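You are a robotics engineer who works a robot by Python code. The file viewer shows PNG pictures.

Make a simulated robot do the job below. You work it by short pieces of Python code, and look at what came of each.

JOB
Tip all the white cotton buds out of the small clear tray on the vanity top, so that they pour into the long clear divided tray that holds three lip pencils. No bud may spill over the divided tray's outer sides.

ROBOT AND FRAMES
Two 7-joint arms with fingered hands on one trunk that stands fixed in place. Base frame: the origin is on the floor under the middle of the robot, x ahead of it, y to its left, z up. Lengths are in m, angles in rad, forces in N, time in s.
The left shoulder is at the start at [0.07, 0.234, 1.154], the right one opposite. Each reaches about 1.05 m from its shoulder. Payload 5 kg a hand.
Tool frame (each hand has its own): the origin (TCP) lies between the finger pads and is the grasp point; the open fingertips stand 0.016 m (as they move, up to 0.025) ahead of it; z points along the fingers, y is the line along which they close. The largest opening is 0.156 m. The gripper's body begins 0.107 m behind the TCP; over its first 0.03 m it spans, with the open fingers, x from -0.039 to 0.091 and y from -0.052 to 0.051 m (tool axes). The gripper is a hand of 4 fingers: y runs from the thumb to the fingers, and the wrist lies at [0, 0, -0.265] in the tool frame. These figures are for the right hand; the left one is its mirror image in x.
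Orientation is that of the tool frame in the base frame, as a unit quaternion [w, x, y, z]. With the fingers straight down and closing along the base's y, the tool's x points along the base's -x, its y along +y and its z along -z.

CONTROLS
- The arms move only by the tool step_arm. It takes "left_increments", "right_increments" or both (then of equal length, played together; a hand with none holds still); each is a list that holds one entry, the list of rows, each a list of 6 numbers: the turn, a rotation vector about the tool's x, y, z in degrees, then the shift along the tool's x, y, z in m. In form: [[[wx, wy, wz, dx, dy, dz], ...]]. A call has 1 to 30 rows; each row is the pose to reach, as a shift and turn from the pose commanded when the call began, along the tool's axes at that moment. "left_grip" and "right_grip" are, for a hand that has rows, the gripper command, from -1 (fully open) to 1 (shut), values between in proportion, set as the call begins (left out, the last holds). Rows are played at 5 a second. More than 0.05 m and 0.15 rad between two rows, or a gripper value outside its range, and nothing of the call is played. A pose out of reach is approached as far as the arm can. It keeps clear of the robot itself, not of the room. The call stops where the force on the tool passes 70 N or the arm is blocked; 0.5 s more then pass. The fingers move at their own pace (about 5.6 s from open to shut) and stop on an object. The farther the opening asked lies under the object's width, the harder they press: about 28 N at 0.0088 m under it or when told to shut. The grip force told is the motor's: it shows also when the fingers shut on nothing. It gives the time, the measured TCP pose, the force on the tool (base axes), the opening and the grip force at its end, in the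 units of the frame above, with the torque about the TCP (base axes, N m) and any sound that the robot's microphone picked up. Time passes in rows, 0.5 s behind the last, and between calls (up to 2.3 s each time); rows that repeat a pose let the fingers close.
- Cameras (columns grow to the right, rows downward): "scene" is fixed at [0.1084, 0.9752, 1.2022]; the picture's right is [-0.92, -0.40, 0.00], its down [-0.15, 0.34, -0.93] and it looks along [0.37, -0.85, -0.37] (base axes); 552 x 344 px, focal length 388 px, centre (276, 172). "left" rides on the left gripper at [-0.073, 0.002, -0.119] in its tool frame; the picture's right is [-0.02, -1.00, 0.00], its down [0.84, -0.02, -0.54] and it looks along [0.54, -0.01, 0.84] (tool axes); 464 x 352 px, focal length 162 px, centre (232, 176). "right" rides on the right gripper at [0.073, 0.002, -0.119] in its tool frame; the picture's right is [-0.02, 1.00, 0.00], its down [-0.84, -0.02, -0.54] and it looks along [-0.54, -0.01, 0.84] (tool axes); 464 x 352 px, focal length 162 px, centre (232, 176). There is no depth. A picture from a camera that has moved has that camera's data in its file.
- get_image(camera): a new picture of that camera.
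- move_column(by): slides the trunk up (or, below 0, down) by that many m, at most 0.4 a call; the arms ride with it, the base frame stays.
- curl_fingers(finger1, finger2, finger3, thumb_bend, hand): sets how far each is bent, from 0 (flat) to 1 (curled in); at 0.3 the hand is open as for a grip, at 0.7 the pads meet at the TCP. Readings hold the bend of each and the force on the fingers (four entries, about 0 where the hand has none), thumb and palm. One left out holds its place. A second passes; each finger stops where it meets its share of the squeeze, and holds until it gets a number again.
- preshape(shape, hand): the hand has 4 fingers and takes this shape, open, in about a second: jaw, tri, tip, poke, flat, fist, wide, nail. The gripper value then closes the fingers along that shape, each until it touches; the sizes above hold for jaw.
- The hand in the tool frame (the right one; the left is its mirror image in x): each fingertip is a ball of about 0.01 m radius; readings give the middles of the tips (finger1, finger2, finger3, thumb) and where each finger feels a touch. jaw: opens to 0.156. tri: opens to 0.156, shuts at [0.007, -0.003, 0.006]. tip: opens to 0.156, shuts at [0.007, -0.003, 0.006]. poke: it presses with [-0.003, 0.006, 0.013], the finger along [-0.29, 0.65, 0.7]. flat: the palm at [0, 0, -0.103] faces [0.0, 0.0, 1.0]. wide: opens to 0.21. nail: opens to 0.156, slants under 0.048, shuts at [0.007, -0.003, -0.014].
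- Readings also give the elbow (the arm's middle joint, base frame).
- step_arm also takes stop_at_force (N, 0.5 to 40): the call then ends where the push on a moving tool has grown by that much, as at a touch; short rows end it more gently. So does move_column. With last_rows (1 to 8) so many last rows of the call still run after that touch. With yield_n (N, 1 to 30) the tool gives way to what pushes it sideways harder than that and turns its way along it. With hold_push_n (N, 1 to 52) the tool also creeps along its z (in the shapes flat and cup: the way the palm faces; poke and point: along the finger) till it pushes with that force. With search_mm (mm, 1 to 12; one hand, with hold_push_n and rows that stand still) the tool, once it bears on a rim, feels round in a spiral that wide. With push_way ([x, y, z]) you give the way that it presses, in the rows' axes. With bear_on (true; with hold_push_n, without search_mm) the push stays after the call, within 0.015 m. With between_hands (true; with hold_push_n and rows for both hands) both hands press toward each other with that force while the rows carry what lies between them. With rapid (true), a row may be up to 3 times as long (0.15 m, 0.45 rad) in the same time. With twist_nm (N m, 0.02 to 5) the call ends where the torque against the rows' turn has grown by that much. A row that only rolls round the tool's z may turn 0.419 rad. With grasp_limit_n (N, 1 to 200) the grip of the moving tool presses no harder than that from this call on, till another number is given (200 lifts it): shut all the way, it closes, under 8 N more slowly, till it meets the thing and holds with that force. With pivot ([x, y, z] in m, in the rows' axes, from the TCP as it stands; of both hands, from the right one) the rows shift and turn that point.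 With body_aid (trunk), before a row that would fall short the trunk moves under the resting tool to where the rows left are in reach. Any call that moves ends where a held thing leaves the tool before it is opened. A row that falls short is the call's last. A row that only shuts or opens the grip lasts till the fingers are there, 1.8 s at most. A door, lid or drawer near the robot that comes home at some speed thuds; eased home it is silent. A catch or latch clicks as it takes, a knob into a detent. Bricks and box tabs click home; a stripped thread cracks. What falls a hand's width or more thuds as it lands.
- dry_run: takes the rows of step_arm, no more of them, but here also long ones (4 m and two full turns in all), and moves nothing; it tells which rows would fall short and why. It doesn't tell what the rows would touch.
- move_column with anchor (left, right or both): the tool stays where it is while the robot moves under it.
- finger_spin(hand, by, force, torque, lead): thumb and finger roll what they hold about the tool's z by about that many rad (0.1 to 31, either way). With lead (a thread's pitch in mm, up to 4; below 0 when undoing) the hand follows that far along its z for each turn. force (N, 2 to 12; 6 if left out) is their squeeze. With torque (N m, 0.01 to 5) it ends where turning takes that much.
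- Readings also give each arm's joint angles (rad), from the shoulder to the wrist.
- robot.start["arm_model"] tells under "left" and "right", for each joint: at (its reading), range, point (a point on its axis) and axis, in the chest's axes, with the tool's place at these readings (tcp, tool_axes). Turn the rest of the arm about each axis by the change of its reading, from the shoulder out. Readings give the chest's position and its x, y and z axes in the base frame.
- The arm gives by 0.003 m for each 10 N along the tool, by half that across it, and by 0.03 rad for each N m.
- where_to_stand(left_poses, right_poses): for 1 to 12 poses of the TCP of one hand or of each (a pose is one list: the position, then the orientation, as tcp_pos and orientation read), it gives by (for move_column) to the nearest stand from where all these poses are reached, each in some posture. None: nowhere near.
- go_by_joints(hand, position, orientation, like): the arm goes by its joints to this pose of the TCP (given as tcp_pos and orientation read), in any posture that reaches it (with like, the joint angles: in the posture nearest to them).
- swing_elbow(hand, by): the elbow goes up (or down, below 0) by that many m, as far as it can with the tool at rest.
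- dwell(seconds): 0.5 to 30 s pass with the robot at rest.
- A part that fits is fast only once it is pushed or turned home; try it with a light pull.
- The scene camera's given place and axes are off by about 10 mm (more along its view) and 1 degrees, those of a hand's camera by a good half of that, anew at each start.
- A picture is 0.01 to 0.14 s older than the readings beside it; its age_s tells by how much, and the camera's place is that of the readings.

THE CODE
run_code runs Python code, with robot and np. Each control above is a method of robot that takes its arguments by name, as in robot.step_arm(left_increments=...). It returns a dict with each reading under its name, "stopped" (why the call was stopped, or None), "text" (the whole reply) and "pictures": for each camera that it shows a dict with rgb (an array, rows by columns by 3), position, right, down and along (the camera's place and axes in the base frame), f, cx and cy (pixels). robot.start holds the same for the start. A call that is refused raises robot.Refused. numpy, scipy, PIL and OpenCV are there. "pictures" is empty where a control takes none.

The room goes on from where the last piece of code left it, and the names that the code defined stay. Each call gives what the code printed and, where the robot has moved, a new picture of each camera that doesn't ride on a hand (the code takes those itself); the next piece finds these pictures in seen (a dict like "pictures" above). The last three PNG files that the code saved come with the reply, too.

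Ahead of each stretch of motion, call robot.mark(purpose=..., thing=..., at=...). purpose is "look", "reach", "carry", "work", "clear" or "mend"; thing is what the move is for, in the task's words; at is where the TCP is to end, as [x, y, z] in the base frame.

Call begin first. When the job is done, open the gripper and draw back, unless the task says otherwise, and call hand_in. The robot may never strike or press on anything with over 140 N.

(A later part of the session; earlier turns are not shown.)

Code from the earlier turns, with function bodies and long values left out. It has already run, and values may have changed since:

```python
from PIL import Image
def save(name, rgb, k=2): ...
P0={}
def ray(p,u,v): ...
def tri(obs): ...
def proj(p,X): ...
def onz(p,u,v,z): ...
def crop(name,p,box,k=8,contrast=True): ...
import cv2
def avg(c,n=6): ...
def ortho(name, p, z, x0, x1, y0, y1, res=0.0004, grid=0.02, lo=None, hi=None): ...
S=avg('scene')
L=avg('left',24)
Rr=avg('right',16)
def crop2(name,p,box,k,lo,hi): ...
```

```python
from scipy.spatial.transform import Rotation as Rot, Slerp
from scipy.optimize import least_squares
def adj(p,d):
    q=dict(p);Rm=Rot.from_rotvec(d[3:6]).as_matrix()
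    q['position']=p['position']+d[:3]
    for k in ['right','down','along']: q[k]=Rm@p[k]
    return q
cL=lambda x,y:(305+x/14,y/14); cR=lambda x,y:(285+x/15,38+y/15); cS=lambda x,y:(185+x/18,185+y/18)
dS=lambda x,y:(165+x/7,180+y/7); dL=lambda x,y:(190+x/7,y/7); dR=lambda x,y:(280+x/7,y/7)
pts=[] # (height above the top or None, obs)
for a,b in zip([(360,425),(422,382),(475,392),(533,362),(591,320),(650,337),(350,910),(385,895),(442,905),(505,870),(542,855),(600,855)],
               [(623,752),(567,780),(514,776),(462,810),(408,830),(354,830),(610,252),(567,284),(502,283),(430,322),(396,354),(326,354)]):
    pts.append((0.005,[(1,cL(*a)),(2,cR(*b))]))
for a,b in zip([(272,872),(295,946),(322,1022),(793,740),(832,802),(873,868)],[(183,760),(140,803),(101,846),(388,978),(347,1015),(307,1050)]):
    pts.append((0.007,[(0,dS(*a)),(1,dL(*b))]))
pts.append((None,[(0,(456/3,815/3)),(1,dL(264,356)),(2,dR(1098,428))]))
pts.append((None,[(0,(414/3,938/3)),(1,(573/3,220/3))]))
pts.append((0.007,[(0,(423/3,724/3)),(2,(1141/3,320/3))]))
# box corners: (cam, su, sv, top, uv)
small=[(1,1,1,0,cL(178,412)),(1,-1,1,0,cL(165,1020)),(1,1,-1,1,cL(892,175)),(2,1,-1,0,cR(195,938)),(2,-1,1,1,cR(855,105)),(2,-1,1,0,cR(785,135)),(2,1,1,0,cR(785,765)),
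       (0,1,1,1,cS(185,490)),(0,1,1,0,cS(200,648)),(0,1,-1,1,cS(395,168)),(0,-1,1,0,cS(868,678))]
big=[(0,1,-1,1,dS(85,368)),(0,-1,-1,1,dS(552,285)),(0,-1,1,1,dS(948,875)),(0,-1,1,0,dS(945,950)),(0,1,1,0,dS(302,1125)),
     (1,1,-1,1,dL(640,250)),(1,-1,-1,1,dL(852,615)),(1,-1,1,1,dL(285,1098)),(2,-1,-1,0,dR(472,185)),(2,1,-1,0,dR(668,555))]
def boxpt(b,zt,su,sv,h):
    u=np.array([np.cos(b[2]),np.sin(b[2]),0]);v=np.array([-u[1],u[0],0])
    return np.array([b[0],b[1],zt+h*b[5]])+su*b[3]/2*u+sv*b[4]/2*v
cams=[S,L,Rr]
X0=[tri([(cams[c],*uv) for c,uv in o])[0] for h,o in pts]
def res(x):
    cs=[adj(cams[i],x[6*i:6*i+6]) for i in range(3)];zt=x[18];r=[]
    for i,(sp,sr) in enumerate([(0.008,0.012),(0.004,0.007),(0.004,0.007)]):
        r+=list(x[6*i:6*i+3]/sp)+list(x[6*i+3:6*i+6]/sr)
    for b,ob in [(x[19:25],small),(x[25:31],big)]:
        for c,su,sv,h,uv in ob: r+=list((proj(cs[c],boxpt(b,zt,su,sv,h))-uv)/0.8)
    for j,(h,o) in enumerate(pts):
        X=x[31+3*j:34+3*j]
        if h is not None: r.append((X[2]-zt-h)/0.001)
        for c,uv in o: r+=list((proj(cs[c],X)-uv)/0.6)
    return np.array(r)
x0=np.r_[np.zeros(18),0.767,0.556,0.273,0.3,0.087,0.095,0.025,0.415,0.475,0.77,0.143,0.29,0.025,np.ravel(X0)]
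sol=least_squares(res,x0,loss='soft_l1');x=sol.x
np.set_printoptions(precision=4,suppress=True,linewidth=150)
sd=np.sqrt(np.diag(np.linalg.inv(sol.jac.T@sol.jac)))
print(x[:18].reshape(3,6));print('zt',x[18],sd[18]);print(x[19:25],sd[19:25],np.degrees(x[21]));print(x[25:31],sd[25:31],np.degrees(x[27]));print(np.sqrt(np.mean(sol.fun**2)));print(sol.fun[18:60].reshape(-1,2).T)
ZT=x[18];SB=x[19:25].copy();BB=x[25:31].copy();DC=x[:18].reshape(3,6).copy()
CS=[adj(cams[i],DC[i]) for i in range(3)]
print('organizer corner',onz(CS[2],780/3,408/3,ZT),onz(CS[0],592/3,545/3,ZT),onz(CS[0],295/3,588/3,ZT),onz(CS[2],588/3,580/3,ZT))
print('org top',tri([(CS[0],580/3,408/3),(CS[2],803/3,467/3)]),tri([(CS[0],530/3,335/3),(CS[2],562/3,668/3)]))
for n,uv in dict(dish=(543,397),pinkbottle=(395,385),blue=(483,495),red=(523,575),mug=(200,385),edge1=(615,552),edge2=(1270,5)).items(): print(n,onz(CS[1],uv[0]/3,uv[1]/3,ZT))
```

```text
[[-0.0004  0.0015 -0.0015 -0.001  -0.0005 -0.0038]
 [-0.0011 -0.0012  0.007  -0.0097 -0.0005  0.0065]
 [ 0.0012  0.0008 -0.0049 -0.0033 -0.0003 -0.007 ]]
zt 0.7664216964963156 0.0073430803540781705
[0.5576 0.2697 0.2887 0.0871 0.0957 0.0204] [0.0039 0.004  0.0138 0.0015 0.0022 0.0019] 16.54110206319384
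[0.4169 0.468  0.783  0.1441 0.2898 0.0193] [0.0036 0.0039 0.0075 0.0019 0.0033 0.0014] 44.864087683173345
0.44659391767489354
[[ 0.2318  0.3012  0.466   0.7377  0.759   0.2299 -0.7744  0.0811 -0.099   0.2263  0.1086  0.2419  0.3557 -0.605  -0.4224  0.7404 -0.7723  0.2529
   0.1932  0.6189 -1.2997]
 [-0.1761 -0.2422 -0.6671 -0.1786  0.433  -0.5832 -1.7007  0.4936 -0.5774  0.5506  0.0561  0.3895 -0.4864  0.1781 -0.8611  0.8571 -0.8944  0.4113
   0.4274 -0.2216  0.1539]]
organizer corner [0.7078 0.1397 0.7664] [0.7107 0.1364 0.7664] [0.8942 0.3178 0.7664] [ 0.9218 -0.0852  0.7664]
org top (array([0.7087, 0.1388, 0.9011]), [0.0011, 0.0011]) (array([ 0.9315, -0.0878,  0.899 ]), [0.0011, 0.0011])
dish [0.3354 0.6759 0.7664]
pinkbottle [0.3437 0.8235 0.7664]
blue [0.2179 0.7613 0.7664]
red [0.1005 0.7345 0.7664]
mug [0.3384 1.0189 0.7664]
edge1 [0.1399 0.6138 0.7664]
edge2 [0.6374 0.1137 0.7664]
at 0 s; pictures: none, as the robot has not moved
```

```python
def q2R(q): return Rot.from_quat([q[1],q[2],q[3],q[0]]).as_matrix()
def R2q(R):
    q=Rot.from_matrix(R).as_quat();return [float(q[3]),float(q[0]),float(q[1]),float(q[2])]
UP=np.array([0,0,1.])
def hd(deg): return np.array([np.cos(np.radians(deg)),np.sin(np.radians(deg)),0])
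def toolR(head,alpha,camdown=True):
    # left hand; tool z points along heading, alpha deg below the horizontal; camera (tool -x) on the lower/back side
    f=hd(head);a=np.radians(alpha)
    z=f*np.cos(a)-UP*np.sin(a);x=f*np.sin(a)+UP*np.cos(a)
    if not camdown: x=-x
    return np.stack([x,np.cross(z,x),z],1)
def rows_from(p0,R0,poses):
    return [[*map(float,np.degrees(Rot.from_matrix(R0.T@R).as_rotvec())),*map(float,R0.T@(p-p0))] for p,R in poses]
st=robot.start
CMD=[np.array(st['left_tcp_pos']),q2R(st['left_orientation'])]
def trayR(head,tilt):
    # columns: u (along the buds), v (toward the lip), h
    f=hd(head);t=np.radians(tilt)
    v=f*np.cos(t)-UP*np.sin(t);h=f*np.sin(t)+UP*np.cos(t)
    return np.stack([np.cross(v,h),v,h],1)
def plan(alpha,camdown=True,v0=-0.01):
    H0=np.degrees(SB[2])+90;H1=np.degrees(BB[2])+90
    Rg=toolR(H0,alpha,camdown);c=np.array([SB[0],SB[1],ZT])
    tip=c+hd(H0)*v0+UP*0.012
    pg=tip-Rg@np.array([-0.022 if camdown else 0.022,0,0.006])
    T0=trayR(H0,0);lip=c+T0@np.array([0,SB[4]/2,0.021])
    rel_p=T0.T@(pg-lip);rel_R=T0.T@Rg
    f=lambda l,h,t:(l+trayR(h,t)@rel_p,trayR(h,t)@rel_R)
    lp=np.array([BB[0],BB[1],ZT+0.04])-hd(H1)*0.11
    return [(pg+UP*0.08,Rg),(pg,Rg),(pg+UP*0.06,Rg)]+[f(lp,H1,t) for t in (20,40,60,80,100,110,120,130,140)]
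for al,cd in [(40,True),(40,False),(50,True)]:
    ps=plan(al,cd)
    r=robot.dry_run(left_increments=[rows_from(*CMD,ps)])
    print(al,cd,r['text'])
    print(robot.where_to_stand(left_poses=[list(map(float,p))+R2q(R) for p,R in ps])['text'])
```

```text
40 True left hand would fall short: row 1, 2, 3, 4, 11, 12 (row 1: the arm would meet the other arm; short by 0.107 m and 0.419 rad; another posture of the arm reaches the last pose; with body_aid the robot looks for a place from which the rows are in reach)
left fingertips at the last pose, as now bent (base frame): [[0.531, 0.479, 0.851], [0.531, 0.479, 0.807], [0.406, 0.355, 0.808], [0.406, 0.355, 0.852]]
by: 0.0
40 False left hand would fall short: row 1, 2, 3, 4, 5 (row 1: the arm would meet the other arm; short by 0.097 m and 0.489 rad; another posture of the arm reaches the last pose; with body_aid the robot looks for a place from which the rows are in reach)
left fingertips at the last pose, as now bent (base frame): [[0.406, 0.355, 0.808], [0.406, 0.355, 0.852], [0.531, 0.479, 0.851], [0.531, 0.479, 0.807]]
by: 0.0
50 True left hand would fall short: row 1, 2, 3, 4, 10, 11, 12 (row 1: the arm would meet the other arm; short by 0.086 m and 0.314 rad; another posture of the arm reaches the last pose; with body_aid the robot looks for a place from which the rows are in reach)
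left fingertips at the last pose, as now bent (base frame): [[0.531, 0.479, 0.851], [0.536, 0.474, 0.808], [0.412, 0.35, 0.808], [0.406, 0.355, 0.852]]
by: 0.1
at 0 s; pictures: scene
```

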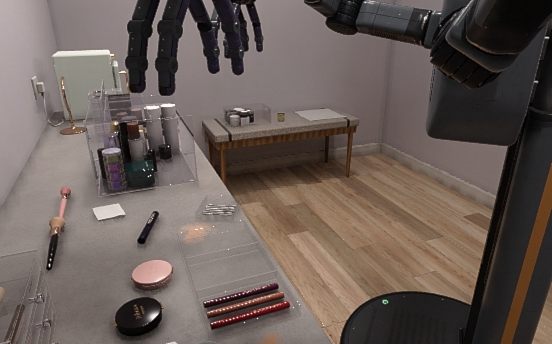

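```python
def plan(alpha,camdown,H0,H1,lp,v0=-0.01,tilts=(20,40,60,80,100,110,120,130,140)):
    Rg=toolR(H0,alpha,camdown);c=np.array([SB[0],SB[1],ZT])
    tip=c+hd(H0)*v0+UP*0.012
    pg=tip-Rg@np.array([-0.022 if camdown else 0.022,0,0.006])
    T0=trayR(H0,0);lip=c+T0@np.array([0,SB[4]/2,0.021])
    rel_p=T0.T@(pg-lip);rel_R=T0.T@Rg
    f=lambda l,h,t:(l+trayR(h,t)@rel_p,trayR(h,t)@rel_R)
    return [(pg+UP*0.08,Rg),(pg,Rg),(pg+UP*0.06,Rg)]+[f(lp,H1,t) for t in tilts]
BC=np.array([BB[0],BB[1],ZT])
for al in (40,50):
  for cd in (True,False):
    for H1,off in [(315,-0.015),(315,0.08),(295,-0.015)]:
        ps=plan(al,cd,286.5,H1,BC+UP*0.04+hd(315)*off)
        r=robot.dry_run(left_increments=[rows_from(*CMD,ps)])
        print(al,cd,H1,off,r['text'].split('\n')[0])
print(r.keys())
```

```text
40 True 315 -0.015 left hand would fall short: row 11, 12 (row 11: joint 1, 2 at its end (1 is at the shoulder); short by 0.009 m and 0.192 rad; another posture of the arm reaches the last pose; with body_aid the robot looks for a place from which the rows are in reach)
40 True 315 0.08 left hand would fall short: row 9, 10, 11, 12 (row 9: joint 1, 2 at its end (1 is at the shoulder); short by 0.003 m and 0.052 rad; another posture of the arm reaches the last pose; with body_aid the robot looks for a place from which the rows are in reach)
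40 True 295 -0.015 left hand would fall short: row 11, 12 (row 11: joint 1, 2 at its end (1 is at the shoulder); short by 0.006 m and 0.105 rad; another posture of the arm reaches the last pose; with body_aid the robot looks for a place from which the rows are in reach)
40 False 315 -0.015 left hand would fall short: row 1, 2, 3, 11, 12 (row 1: joint 7 at its end (1 is at the shoulder); short by 0.007 m and 0.035 rad; another posture of the arm reaches the last pose; with body_aid the robot looks for a place from which the rows are in reach)
40 False 315 0.08 left hand would fall short: row 1, 2, 3, 10, 11, 12 (row 1: joint 7 at its end (1 is at the shoulder); short by 0.007 m and 0.035 rad; another posture of the arm reaches the last pose; with body_aid the robot looks for a place from which the rows are in reach)
40 False 295 -0.015 left hand would fall short: row 1, 2, 3, 11, 12 (row 1: joint 7 at its end (1 is at the shoulder); short by 0.007 m and 0.035 rad; another posture of the arm reaches the last pose; with body_aid the robot looks for a place from which the rows are in reach)
50 True 315 -0.015 left hand would fall short: row 10, 11, 12 (row 10: joint 1, 2 at its end (1 is at the shoulder); short by 0.007 m and 0.175 rad; another posture of the arm reaches the last pose; with body_aid the robot looks for a place from which the rows are in reach)
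50 True 315 0.08 left hand would fall short: row 9, 10, 11, 12 (row 9: joint 1, 2 at its end (1 is at the shoulder); short by 0.01 m and 0.209 rad; another posture of the arm reaches the last pose; with body_aid the robot looks for a place from which the rows are in reach)
50 True 295 -0.015 left hand would fall short: row 10, 11, 12 (row 10: joint 1, 2 at its end (1 is at the shoulder); short by 0.004 m and 0.07 rad; another posture of the arm reaches the last pose; with body_aid the robot looks for a place from which the rows are in reach)
50 False 315 -0.015 left hand would fall short: row 10, 11, 12 (row 10: joint 1, 2 at its end (1 is at the shoulder); short by 0.007 m and 0.14 rad; another posture of the arm reaches the last pose; with body_aid the robot looks for a place from which the rows are in reach)
50 False 315 0.08 left hand would fall short: row 9, 10, 11, 12 (row 9: joint 3, 6 at its end (1 is at the shoulder); short by 0.002 m and 0.052 rad; another posture of the arm reaches the last pose; with body_aid the robot looks for a place from which the rows are in reach)
50 False 295 -0.015 left hand would fall short: row 10, 11, 12 (row 10: joint 3, 6 at its end (1 is at the shoulder); short by 0.007 m and 0.175 rad; another posture of the arm reaches the last pose; with body_aid the robot looks for a place from which the rows are in reach)
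dict_keys(['stopped', 'text', 'left hand would fall short', 'left fingertips at the last pose, as now bent (base frame)', 'pictures'])
at 0 s; pictures: scene
```

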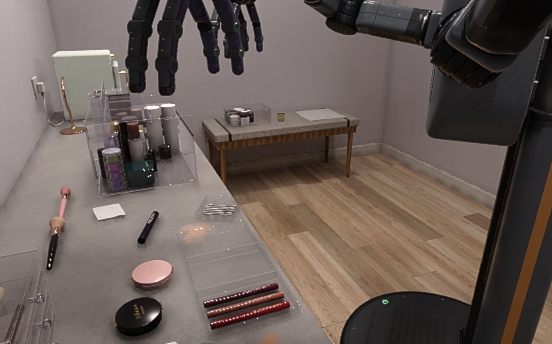

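```python
AM=st['arm_model']['left']
at=np.array(AM['at']);rng=np.array(AM['range']);PP=np.array(AM['point']);AX=np.array(AM['axis'])
TA=np.array(AM['tool_axes']).T
def fk(q):
    R=np.eye(3);t=np.zeros(3);P=[]
    for i in range(7):
        P.append(R@PP[i]+t)
        Ri=Rot.from_rotvec(AX[i]*(q[i]-at[i])).as_matrix()
        t=R@(PP[i]-Ri@PP[i])+t;R=R@Ri
    return R@np.array(AM['tcp'])+t,R@TA,np.array(P)
from scipy.optimize import minimize
def ikm(p,R,cz,q0):
    pc=p-np.array([0,0,cz])
    def eq(x):
        a,b,_=fk(x[:7]);return np.r_[(a-pc)*3,Rot.from_matrix(b@R.T).as_rotvec()]
    r=minimize(lambda x:-x[7]+0.01*np.sum((x[:7]-q0)**2),np.r_[q0,0],constraints=[dict(type='eq',fun=eq),dict(type='ineq',fun=lambda x:np.r_[x[:7]-rng[:,0]-x[7],rng[:,1]-x[:7]-x[7]])],method='SLSQP')
    return r.x[:7],r.x[7]
for al in (35,40):
 for cz in (1.154,1.25,1.35):
  for H1,off in [(315,-0.015),(315,0.08)]:
    ps=plan(al,True,286.5,H1,BC+UP*0.04+hd(315)*off);q=at.copy();ms=[]
    for p,R in ps:
        q,m=ikm(p,R,cz,q);ms.append(m)
    print(al,cz,H1,off,np.round(ms,2),q.round(2),(fk(q)[2][[3,5]]+UP*cz).round(2).tolist())
```

```text
35 1.154 315 -0.015 [ 0.76  0.84  0.78  0.41  0.34  0.24  0.52  0.32  0.19  0.05 -0.07 -0.19] [-1.35  2.76  0.3   1.26 -1.27  2.03  1.22] [[0.4, 0.36, 1.2], [0.63, 0.26, 0.85]]
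35 1.154 315 0.08 [ 0.76  0.84  0.78  0.51  0.45  0.41  0.42  0.14  0.01 -0.11 -0.22 -0.33] [-1.49  2.9   0.43  0.96 -1.28  2.17  1.12] [[0.42, 0.3, 1.15], [0.69, 0.19, 0.85]]
35 1.25 315 -0.015 [ 0.39  0.08  0.31  0.48  0.54  0.54  0.37  0.23  0.17  0.1   0.03 -0.05] [ 1.49  0.41 -2.62  1.01 -1.43  2.06  1.22] [[0.39, 0.36, 1.19], [0.63, 0.26, 0.85]]
35 1.25 315 0.08 [ 0.39  0.08  0.31  0.55  0.55  0.62  0.41  0.25  0.17  0.08 -0.01 -0.13] [ 1.38  0.16 -2.69  0.64 -1.32  2.14  1.05] [[0.41, 0.27, 1.15], [0.69, 0.19, 0.85]]
35 1.35 315 -0.015 [ 1.03  1.18  1.07  0.69  0.68  0.67  0.56  0.36  0.28  0.19  0.1  -0.  ] [ 1.17  0.27 -2.57  0.58 -1.47  2.01  1.1 ] [[0.38, 0.31, 1.19], [0.63, 0.26, 0.85]]
35 1.35 315 0.08 [ 1.030e+00  1.180e+00  1.070e+00  6.900e-01  6.900e-01  7.500e-01  5.400e-01  3.500e-01  2.500e-01  1.500e-01  2.000e-02 -2.111e+14] [ 0.82 -0.1  -5.81  0.33  1.57  2.13  0.63] [[0.35, 0.21, 1.13], [0.69, 0.19, 0.86]]
40 1.154 315 -0.015 [ 0.68  0.49  0.68  0.34  0.47  0.5   0.14  0.08  0.03 -0.02 -0.08 -0.16] [ 1.7   0.44 -2.72  1.21 -1.39  2.16  1.22] [[0.39, 0.37, 1.17], [0.62, 0.26, 0.83]]
40 1.154 315 0.08 [ 0.68  0.49  0.68  0.46  0.5   0.38  0.25  0.12  0.05 -0.03 -0.11 -0.21] [ 1.61  0.19 -2.77  0.9  -1.27  2.22  1.08] [[0.42, 0.29, 1.14], [0.69, 0.19, 0.83]]
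40 1.25 315 -0.015 [ 0.43  0.13  0.35  0.49  0.53  0.56  0.33  0.2   0.14  0.07 -0.01 -0.1 ] [ 1.44  0.36 -2.66  0.93 -1.42  2.11  1.19] [[0.4, 0.34, 1.18], [0.62, 0.26, 0.83]]
40 1.25 315 0.08 [ 0.43  0.13  0.35  0.54  0.56  0.57  0.37  0.21  0.13  0.04 -0.07 -0.19] [ 1.31  0.11 -2.75  0.52 -1.33  2.19  0.98] [[0.4, 0.26, 1.13], [0.69, 0.19, 0.83]]
40 1.35 315 -0.015 [ 1.    1.16  1.04  0.7   0.67  0.69  0.5   0.32  0.24  0.15  0.05 -0.06] [ 1.08  0.2  -2.63  0.41 -1.48  2.07  1.01] [[0.36, 0.29, 1.16], [0.62, 0.26, 0.83]]
40 1.35 315 0.08 [ 1.0000e+00  1.1600e+00  1.0400e+00  7.1000e-01  7.0000e-01  7.5000e-01  4.9000e-01  3.0000e-01  2.1000e-01  9.0000e-02 -5.0000e-02 -9.0422e+13] [ 0.8  -0.09  0.47  0.32 -4.7   2.14  0.63] [[0.34, 0.22, 1.13], [0.68, 0.2, 0.85]]
at 0 s; pictures: none, as the robot has not moved
```

```python
def ease(s,a=0.25):
    # trapezoid speed profile
    s=np.clip(s,0,1);vm=1/(1-a)
    return np.where(s<a,vm*s*s/(2*a),np.where(s>1-a,1-vm*(1-s)**2/(2*a),vm*(s-a/2)))
def line(A,B,n):
    sl=Slerp([0,1],Rot.from_matrix([A[1],B[1]]))
    return [(A[0]+(B[0]-A[0])*s,sl(s).as_matrix()) for s in ease(np.arange(1,n+1)/n)]
def chk(poses):
    pr=CMD;a=b=0
    for p,R in poses:
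        a=max(a,np.linalg.norm(p-pr[0]));b=max(b,Rot.from_matrix(pr[1].T@R).magnitude());pr=(p,R)
    return round(a,4),round(b,4)
def show(r):
    for k in ['stopped','time','left_tcp_pos','left_orientation','left_force','left_wrist_torque','left_finger_gap','left_gripper_force','left_bend','left_finger forces','left_fingertips','left_joint angles','left_elbow','chest position']: print(k,r.get(k))
    for k in r:
        if k not in st and k!='pictures': print(k,r[k])
def go(poses,**kw):
    global CMD,last
    r=robot.step_arm(left_increments=[rows_from(*CMD,poses)],**kw);last=r
    CMD=[np.array(poses[-1][0]),np.array(poses[-1][1])] if not r['stopped'] else [np.array(r['left_tcp_pos']),q2R(r['left_orientation'])]
    show(r);print('off',np.array(r['left_tcp_pos'])-poses[-1][0],np.degrees(Rot.from_matrix(q2R(r['left_orientation'])@poses[-1][1].T).as_rotvec()))
    return r
gv=lambda gap:1-2*gap/0.156
ALPHA=40
ps=plan(ALPHA,True,286.5,315,BC+UP*0.04+hd(315)*-0.02)
pg,Rg=ps[1]
pre=(pg-0.03*Rg[:,2]+UP*0.04,Rg)
path=line(CMD,pre,20)
print(chk(path),pre[0]);d=robot.dry_run(left_increments=[rows_from(*CMD,path)]);print(d['text'])
if 'would fall short' not in d['text']:
    robot.mark(purpose='reach',thing='small clear tray of cotton buds',at=[float(v) for v in pg])
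    r=go(path,left_grip=gv(0.118))
    L1=avg('left',16);S1=avg('scene',3);R1=avg('right',8);r1=r
    save('a.png',L1['rgb'],3);save('b.png',S1['rgb'],3);save('c.png',R1['rgb'],3)
```

```text
(np.float64(0.0255), 0.1331) [0.551  0.2922 0.8584]
every row is in reach
left fingertips at the last pose, as now bent (base frame): [[0.465, 0.276, 0.839], [0.473, 0.249, 0.873], [0.642, 0.299, 0.873], [0.634, 0.326, 0.839]]
stopped None
time 4.5
left_tcp_pos [0.5515, 0.292, 0.8598]
left_orientation [0.253, 0.726, -0.543, 0.338]
left_force [0.5, 0.3, -0.8]
left_wrist_torque [0.02, -0.03, 0.03]
left_finger_gap 0.116
left_gripper_force 0.1
left_bend [0.4, 0.4, 0.4, 0.41]
left_finger forces [0.0, 0.0, 0.1, 0.0, 0.1, 0.1]
left_fingertips [[-0.0221, 0.0681, 0.007], [0.0217, 0.0687, 0.0075], [0.0219, -0.0679, 0.007], [-0.0218, -0.0672, 0.0069]]
left_joint angles [-0.108, 1.628, -0.335, 1.805, -0.609, 0.899, -0.049]
left_elbow [0.1008, 0.5855, 1.1593]
chest position [-0.0003, 0.0003, 1.1551]
left joints allow a turn about the tool's z of [2.967, -4.014]
off [ 0.0005 -0.0002  0.0014] [ 0.0506  0.0321 -0.0958]
left diff 7.238348599137931
scene diff 0.7966380182002022
right diff 10.773357905564263
at 4 s; pictures: scene, a.png, b.png, c.png
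```

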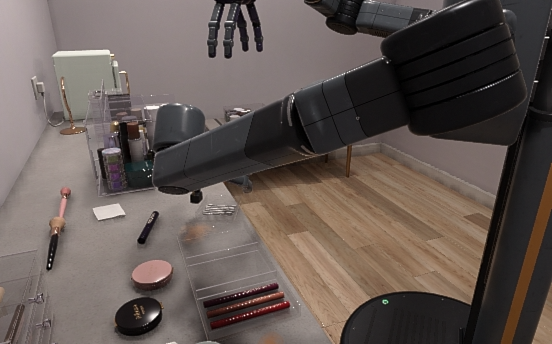

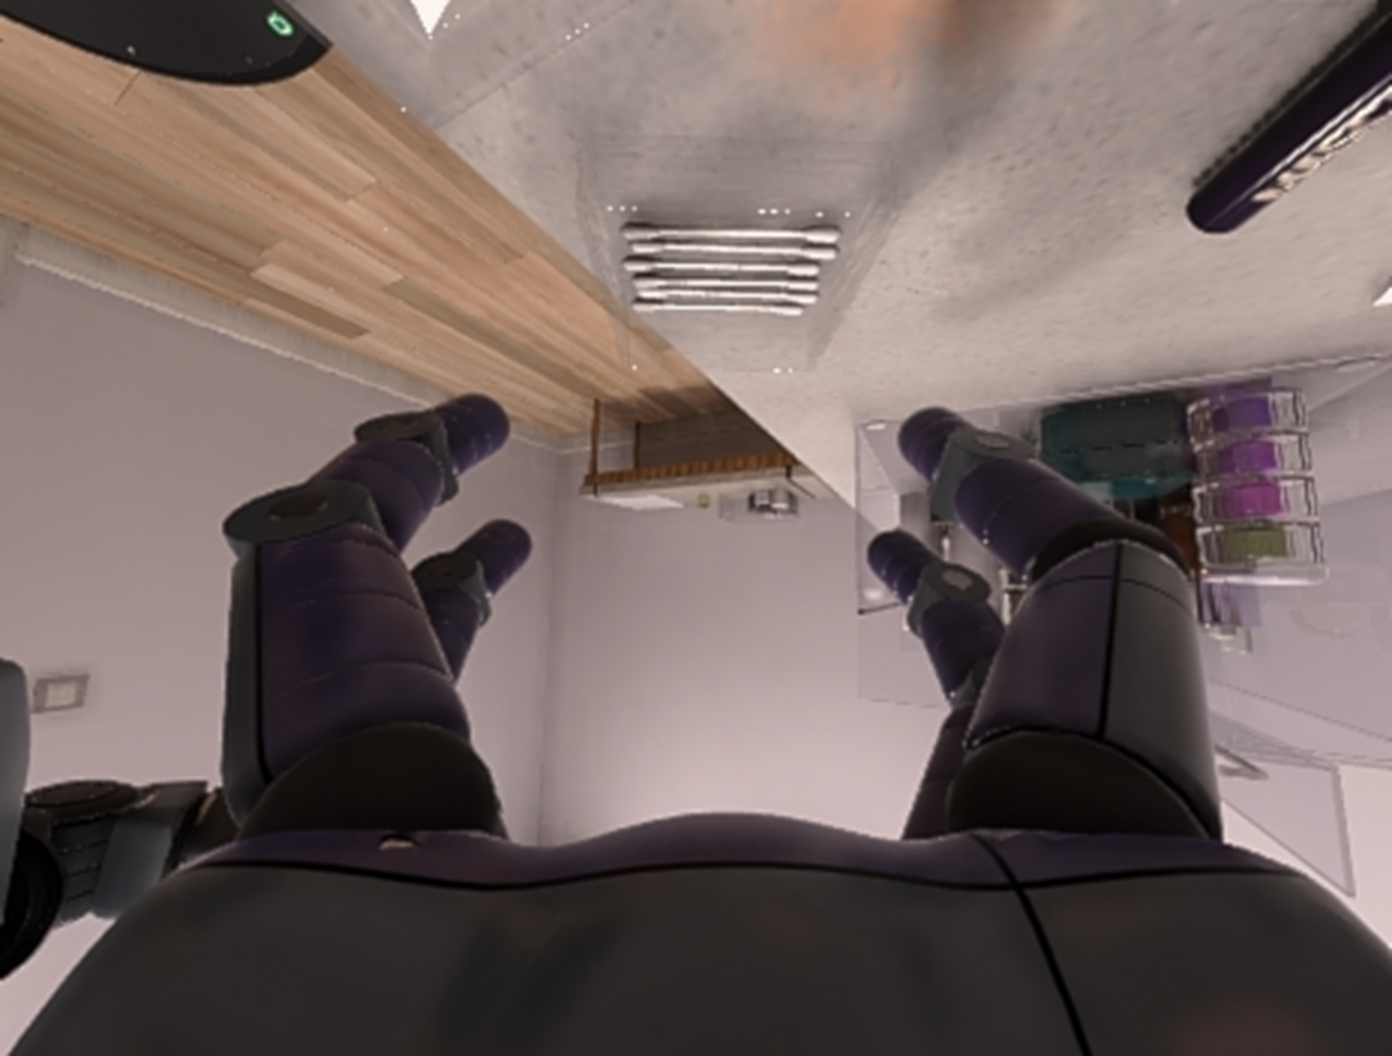

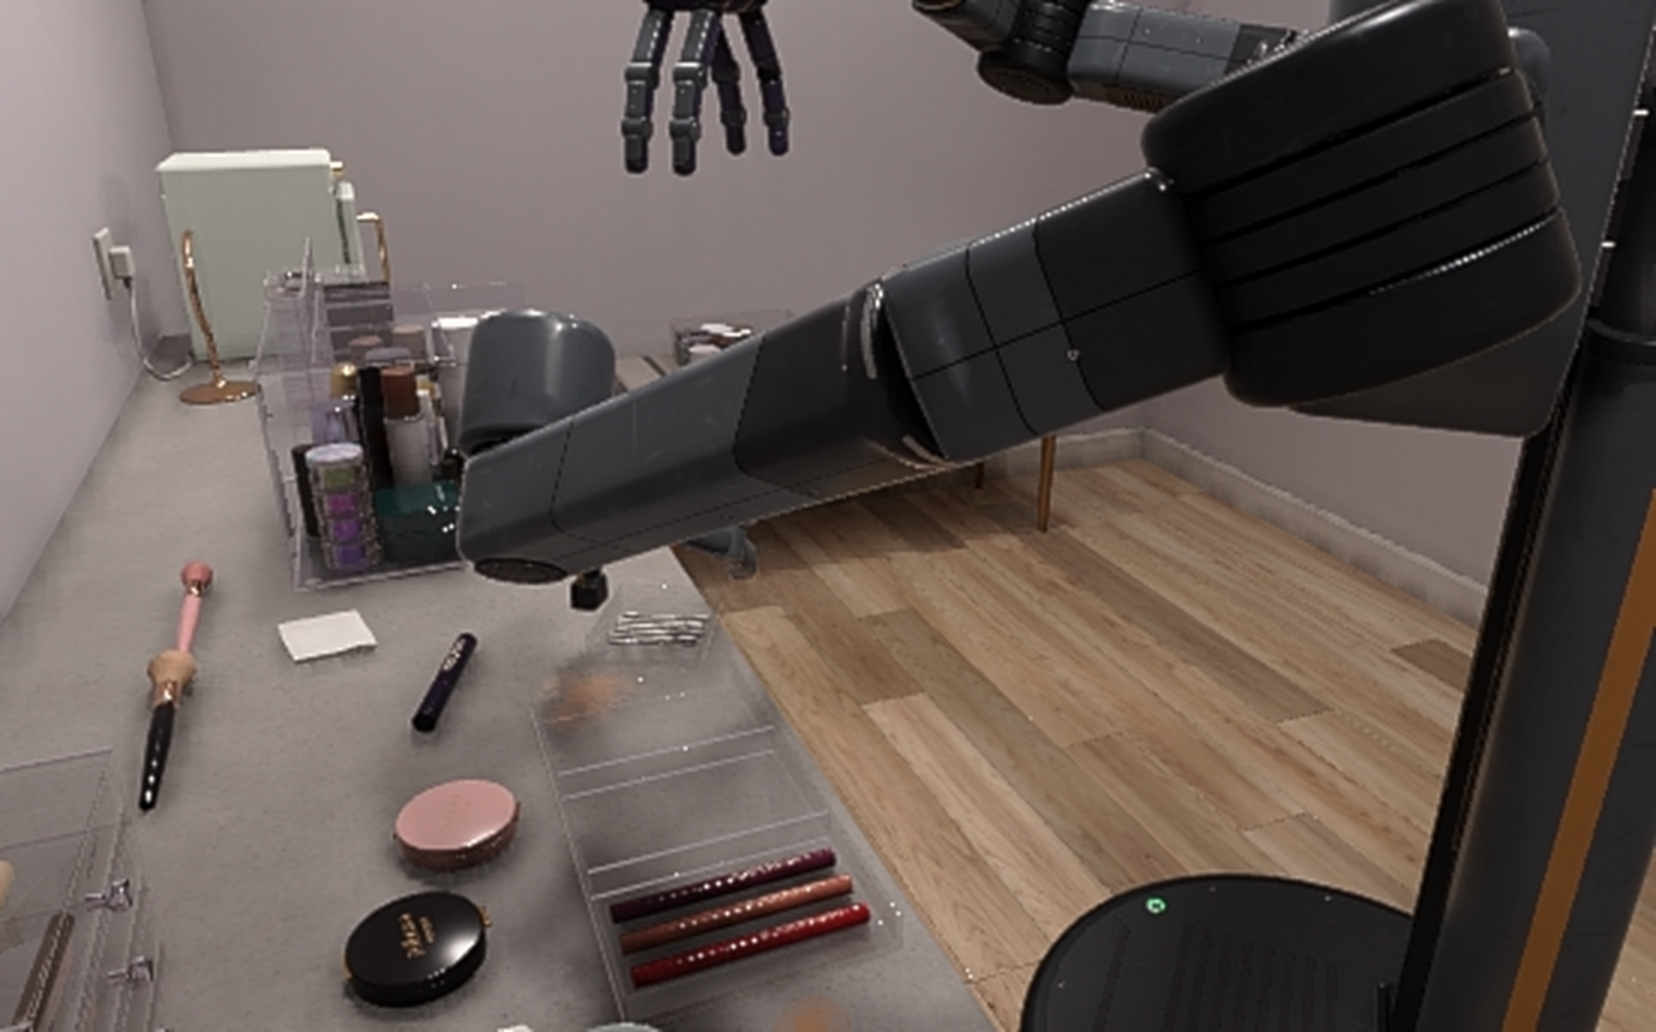

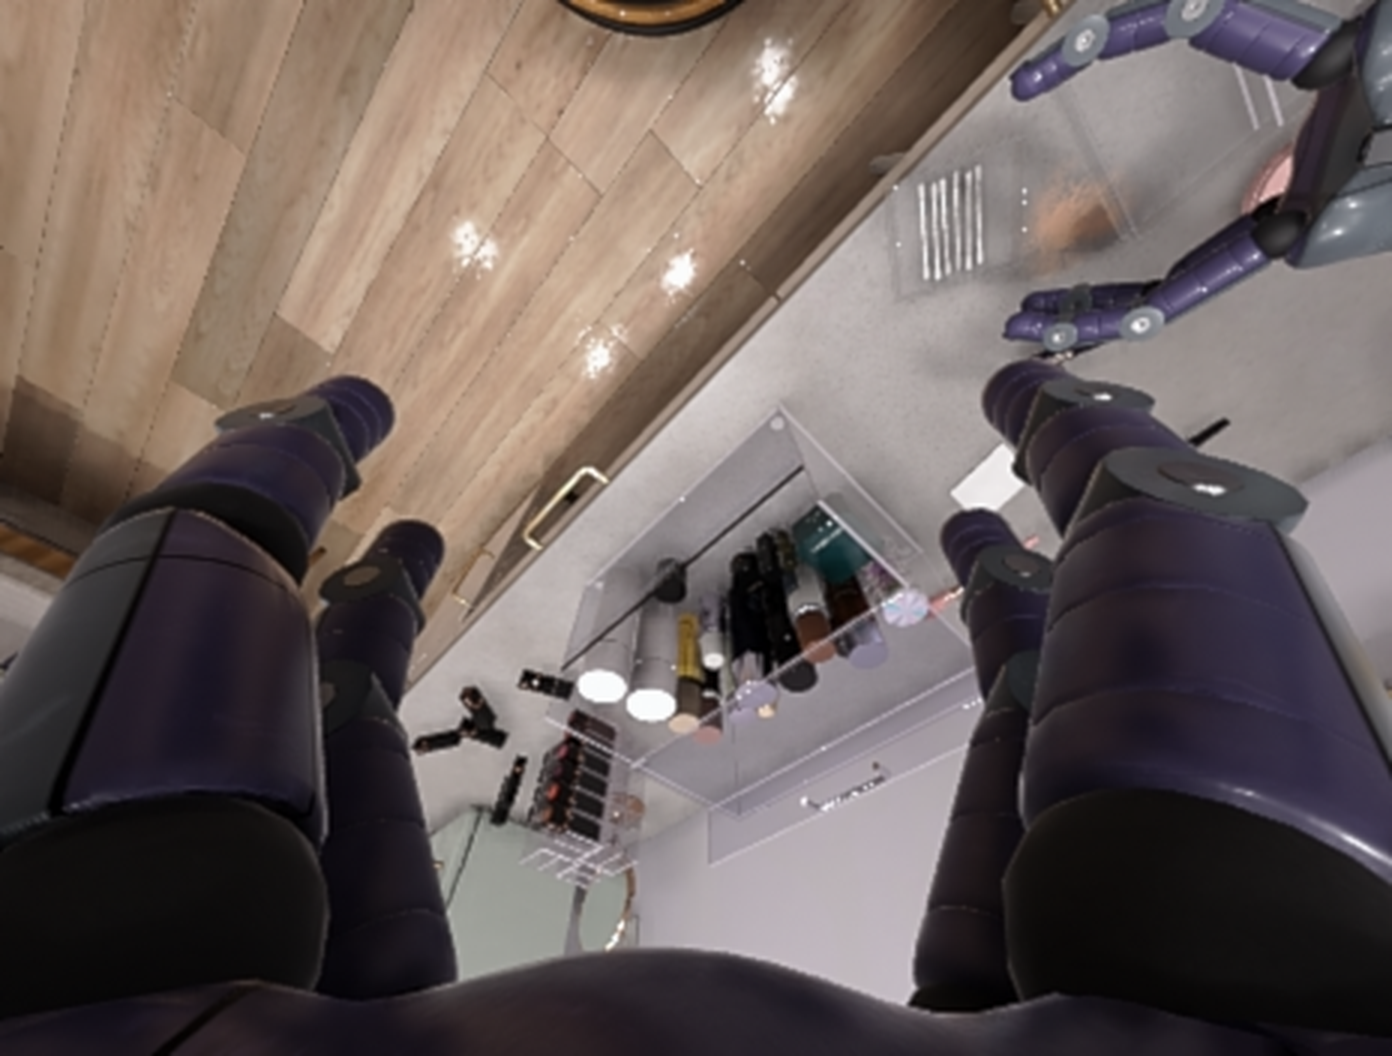

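```python
crop2('a.png',L1,(180,30,320,135),9,-35,60)
crop('b.png',L1,(135,120,335,205),7)
crop('c.png',R1,(325,0,464,125),9)
```

```text
at 4 s; pictures: a.png, b.png, c.png
```

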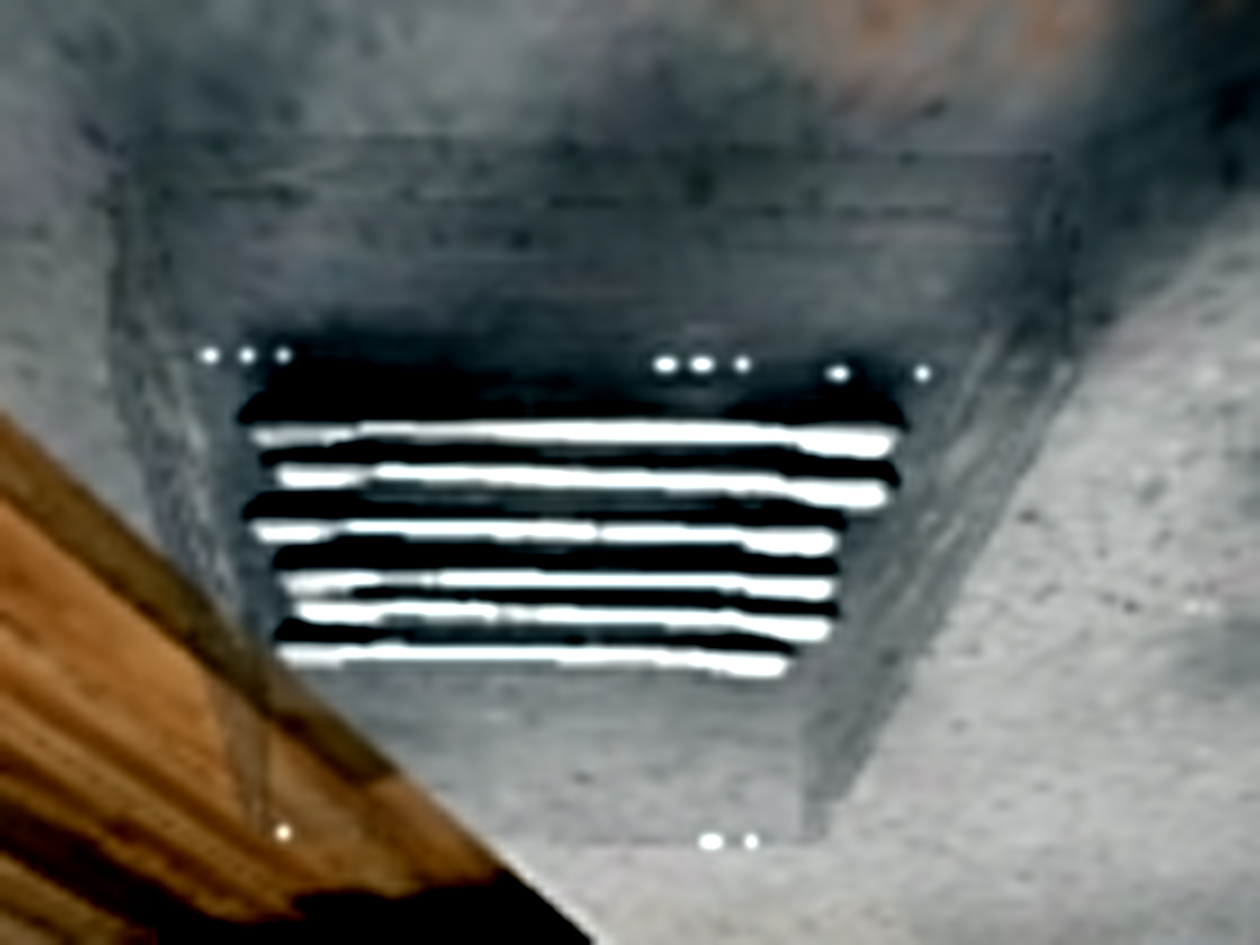

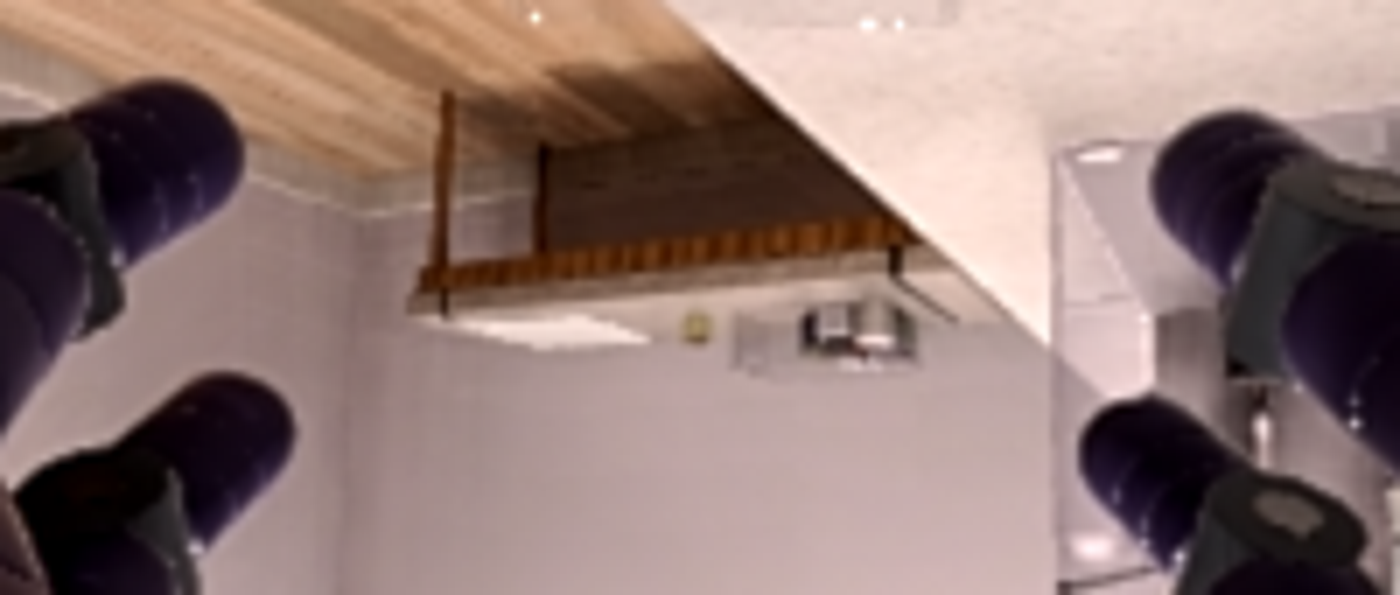

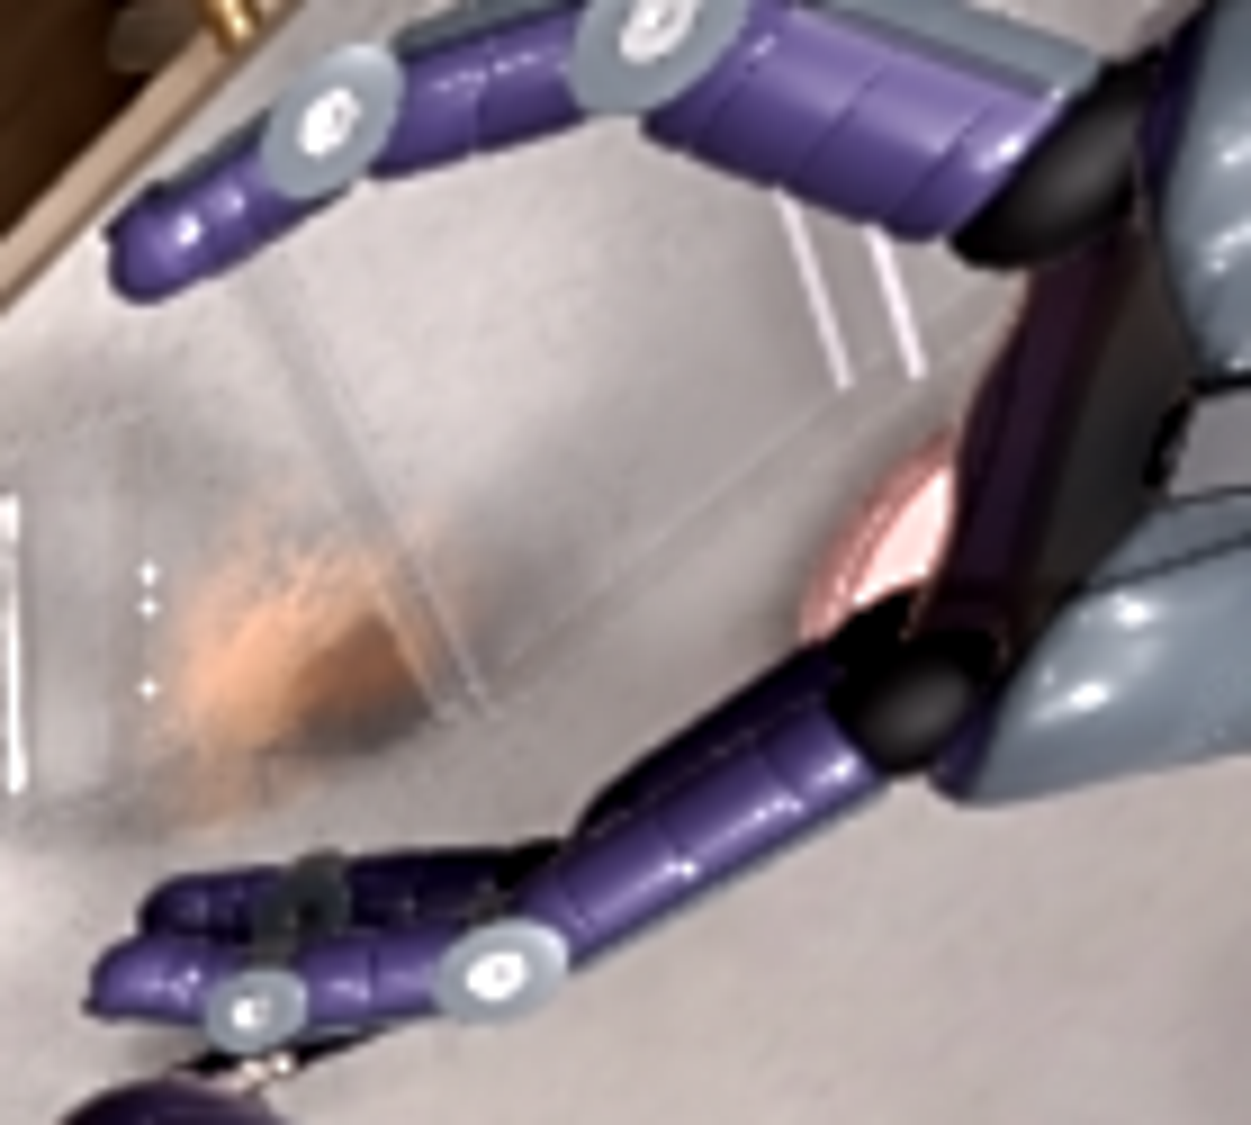

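```python
def adjc(p,d):
    M=np.stack([p['right'],p['down'],p['along']],1)
    return adj(p,np.r_[M@d[:3],M@d[3:6]])
e1=lambda x,y:(180+x/9,30+y/9); f1=lambda x,y:(135+x/7,120+y/7); g1=lambda x,y:(325+x/9,y/9)
pts2=[(h,list(o)) for h,o in pts]
for j,uv in enumerate([(902,432),(895,485),(843,533),(840,578),(835,620),(792,660),(243,422),(267,467),(247,522),(275,572),(290,603),(277,645)]): pts2[j][1].append((3,e1(*uv)))
pts2.append((0.0,[(0,(592/3,545/3)),(2,(780/3,408/3)),(3,f1(1055,148))]))
pts2.append((0.007,[(0,(468/3,638/3)),(3,(1205/3,218/3))]))
pts2.append((None,[(0,(843/3,350/3)),(3,f1(697,328))]))
pts2.append((None,[(0,(580/3,408/3)),(2,(803/3,467/3)),(3,f1(1058,587))]))
small2=small+[(3,-1,1,0,e1(128,133)),(3,1,1,0,e1(1052,153)),(3,-1,1,1,e1(105,345)),(3,1,1,1,e1(1082,368)),(3,-1,-1,1,e1(243,836)),(3,1,-1,1,e1(826,843))]
def tips(r,side): return np.array(r[side+'_tcp_pos'])+np.array(r[side+'_fingertips'])@q2R(r[side+'_orientation']).T
t1=tips(r1,'left');tr=tips(r1,'right');t0=tips(st,'left')
known=[(3,t1[0],f1(165,155),1.5),(3,t1[3],f1(1228,187),1.5),(3,t1[1],f1(232,432),1.5),(3,t1[2],f1(1138,458),1.5),
       (4,t1[1],g1(155,250),0.9),(4,t1[2],g1(140,978),0.9),(4,t1[3],g1(180,912),0.9)]
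for T,uvs in [(tr,[(636,161),(684,163),(735,143),(779,145)]),(t0,[(411,254),(500,260),(642,203),(713,207)])]:
    pr=proj(S,T);o=np.argsort(pr[:,0])
    for i,uv in zip(o,uvs): known.append((0,T[i],np.array(uv)/3,1.0))
cams2=[S,L,Rr,L1,R1];cid=[0,1,2,1,2]
def res2(x):
    cs=[adjc(c,x[6*i:6*i+6]) for c,i in zip(cams2,cid)];zt=x[18];r=[]
    for i,(sp,sr) in enumerate([(0.008,0.012),(0.004,0.007),(0.004,0.007)]):
        r+=list(x[6*i:6*i+3]/sp)+list(x[6*i+3:6*i+6]/sr)
    for c,X,uv,s in known: r+=list((proj(cs[c],X)-uv)/s)
    for b,ob in [(x[19:25],small2),(x[25:31],big)]:
        for c,su,sv,h,uv in ob: r+=list((proj(cs[c],boxpt(b,zt,su,sv,h))-uv)/0.8)
    for j,(h,o) in enumerate(pts2):
        X=x[31+3*j:34+3*j]
        if h is not None: r.append((X[2]-zt-h)/0.001)
        for c,uv in o: r+=list((proj(cs[c],X)-uv)/0.6)
    return np.array(r)
x0=np.r_[np.zeros(18),ZT,SB,BB,np.ravel([tri([(cams2[c],*uv) for c,uv in o])[0] for h,o in pts2])]
sol=least_squares(res2,x0,loss='soft_l1',x_scale='jac');x=sol.x
sd=np.sqrt(np.diag(np.linalg.inv(sol.jac.T@sol.jac)))
print(x[:18].reshape(3,6));print('zt',x[18],sd[18]);print(x[19:25],sd[19:25],np.degrees(x[21]));print(x[25:31],sd[25:31],np.degrees(x[27]));print(np.sqrt(np.mean(sol.fun**2)))
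print(sol.fun[18:18+2*len(known)].reshape(-1,2).T.round(1));print(sol.fun[18+2*len(known):18+2*len(known)+54].reshape(-1,2).T.round(1))
ZT=x[18];SB=x[19:25].copy();BB=x[25:31].copy();DC=x[:18].reshape(3,6).copy()
print(x[31:67].reshape(-1,3))
```

```text
[[-0.0016  0.0003 -0.0145 -0.0054  0.0002  0.0048]
 [-0.0049  0.0023 -0.0101 -0.0002  0.0097 -0.0056]
 [ 0.0034  0.0029  0.0045 -0.0043 -0.0054  0.0035]]
zt 0.7626270467680598 0.0009672989674312627
[0.5631 0.2758 0.303  0.0871 0.097  0.0209] [0.0007 0.0012 0.0084 0.0009 0.0014 0.0006] 17.359887209959744
[0.42   0.4754 0.7864 0.1463 0.2936 0.0193] [0.001  0.0013 0.0051 0.0014 0.0018 0.0015] 45.05706725609806
0.5557983066226916
[[ 0.3  0.3 -0.4  1.   0.7 -0.5  0.1  0.2 -0.3  0.2 -0.3  0.4 -0.   0.   0.2]
 [-0.5 -0.3  0.   0.  -0.1  0.2  0.2 -0.1 -0.6  0.3 -0.2  0.1 -0.1 -0.2 -0.5]]
[[-0.3  0.3  0.2  1.2  0.7  0.1 -0.4  0.1 -0.  -0.4 -0.3 -1.3  3.1  0.2 -0.2  1.8 -1.4  0.1  0.1 -0.8 -0.6  0.9 -0.8  0.3  0.2  0.2 -1.6]
 [ 0.8 -0.1 -0.6 -0.4  0.4 -0.6 -2.6  0.5 -0.5  0.3 -0.3  0.2  1.  -0.2  0.2 -0.5  0.5  0.6 -0.8  0.2 -1.1  1.3 -0.8  0.6  0.5 -0.4 -0. ]]
[[0.5913 0.3063 0.7678]
 [0.5959 0.2982 0.7675]
 [0.5949 0.2888 0.7675]
 [0.5993 0.281  0.7674]
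 [0.6037 0.273  0.7674]
 [0.6027 0.2631 0.7676]
 [0.5228 0.2836 0.7679]
 [0.5264 0.2779 0.7681]
 [0.5257 0.2675 0.7681]
 [0.5309 0.2581 0.7677]
 [0.5339 0.2528 0.768 ]
 [0.5341 0.2422 0.7678]]
at 4 s; pictures: none, as the robot has not moved
```

```python
CMD[0]=CMD[0]+np.array([0.0003,-0.0001,0.001])
H0=np.degrees(SB[2])+270
Rg=toolR(H0,ALPHA,True);SC=np.array([SB[0],SB[1],ZT])
pg=SC+hd(H0)*-0.002+UP*0.0130-Rg@np.array([-0.022,0,0.0075])
path=line(CMD,(pg,Rg),16);print(chk(path),pg)
robot.mark(purpose='reach',thing='small clear tray of cotton buds',at=[float(v) for v in pg])
r=go(path,stop_at_force=5,left_grip=gv(0.108))
L2=avg('left',16);S2=avg('scene',2);R2=avg('right',8);r2=r
save('a.png',L2['rgb'],3);crop('b.png',S2,(150,130,300,280),7);crop('c.png',R2,(275,0,430,125),8)
print(tips(r,'left'))
```

```text
(np.float64(0.0056), 0.0013) [0.565  0.2697 0.7973]
stopped None
time 9.2
left_tcp_pos [0.5673, 0.2693, 0.7985]
left_orientation [0.25, 0.73, -0.537, 0.341]
left_force [0.5, 0.9, -0.2]
left_wrist_torque [-0.01, -0.03, 0.0]
left_finger_gap 0.1077
left_gripper_force 0.1
left_bend [0.42, 0.42, 0.43, 0.43]
left_finger forces [0.0, 0.1, 0.0, 0.0, 0.0, 0.0]
left_fingertips [[-0.0223, 0.0632, 0.0055], [0.022, 0.0634, 0.0068], [0.0228, -0.0631, 0.0071], [-0.0223, -0.0636, 0.0076]]
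left_joint angles [0.047, 1.321, -0.412, 1.703, -0.951, 0.958, 0.096]
left_elbow [0.1066, 0.5716, 1.0571]
chest position [-0.0002, 0.0005, 1.1551]
left joints allow a turn about the tool's z of [3.142, -2.967]
off [ 0.0023 -0.0004  0.0012] [-0.0026 -0.0749 -0.0045]
left diff 2.856303471133751
scene diff 0.7992114650039321
right diff 8.566224611415883
[[0.504  0.2601 0.7778]
 [0.5125 0.2319 0.8109]
 [0.6335 0.2689 0.8115]
 [0.6255 0.2964 0.7766]]
at 9 s; pictures: scene, a.png, b.png, c.png
```

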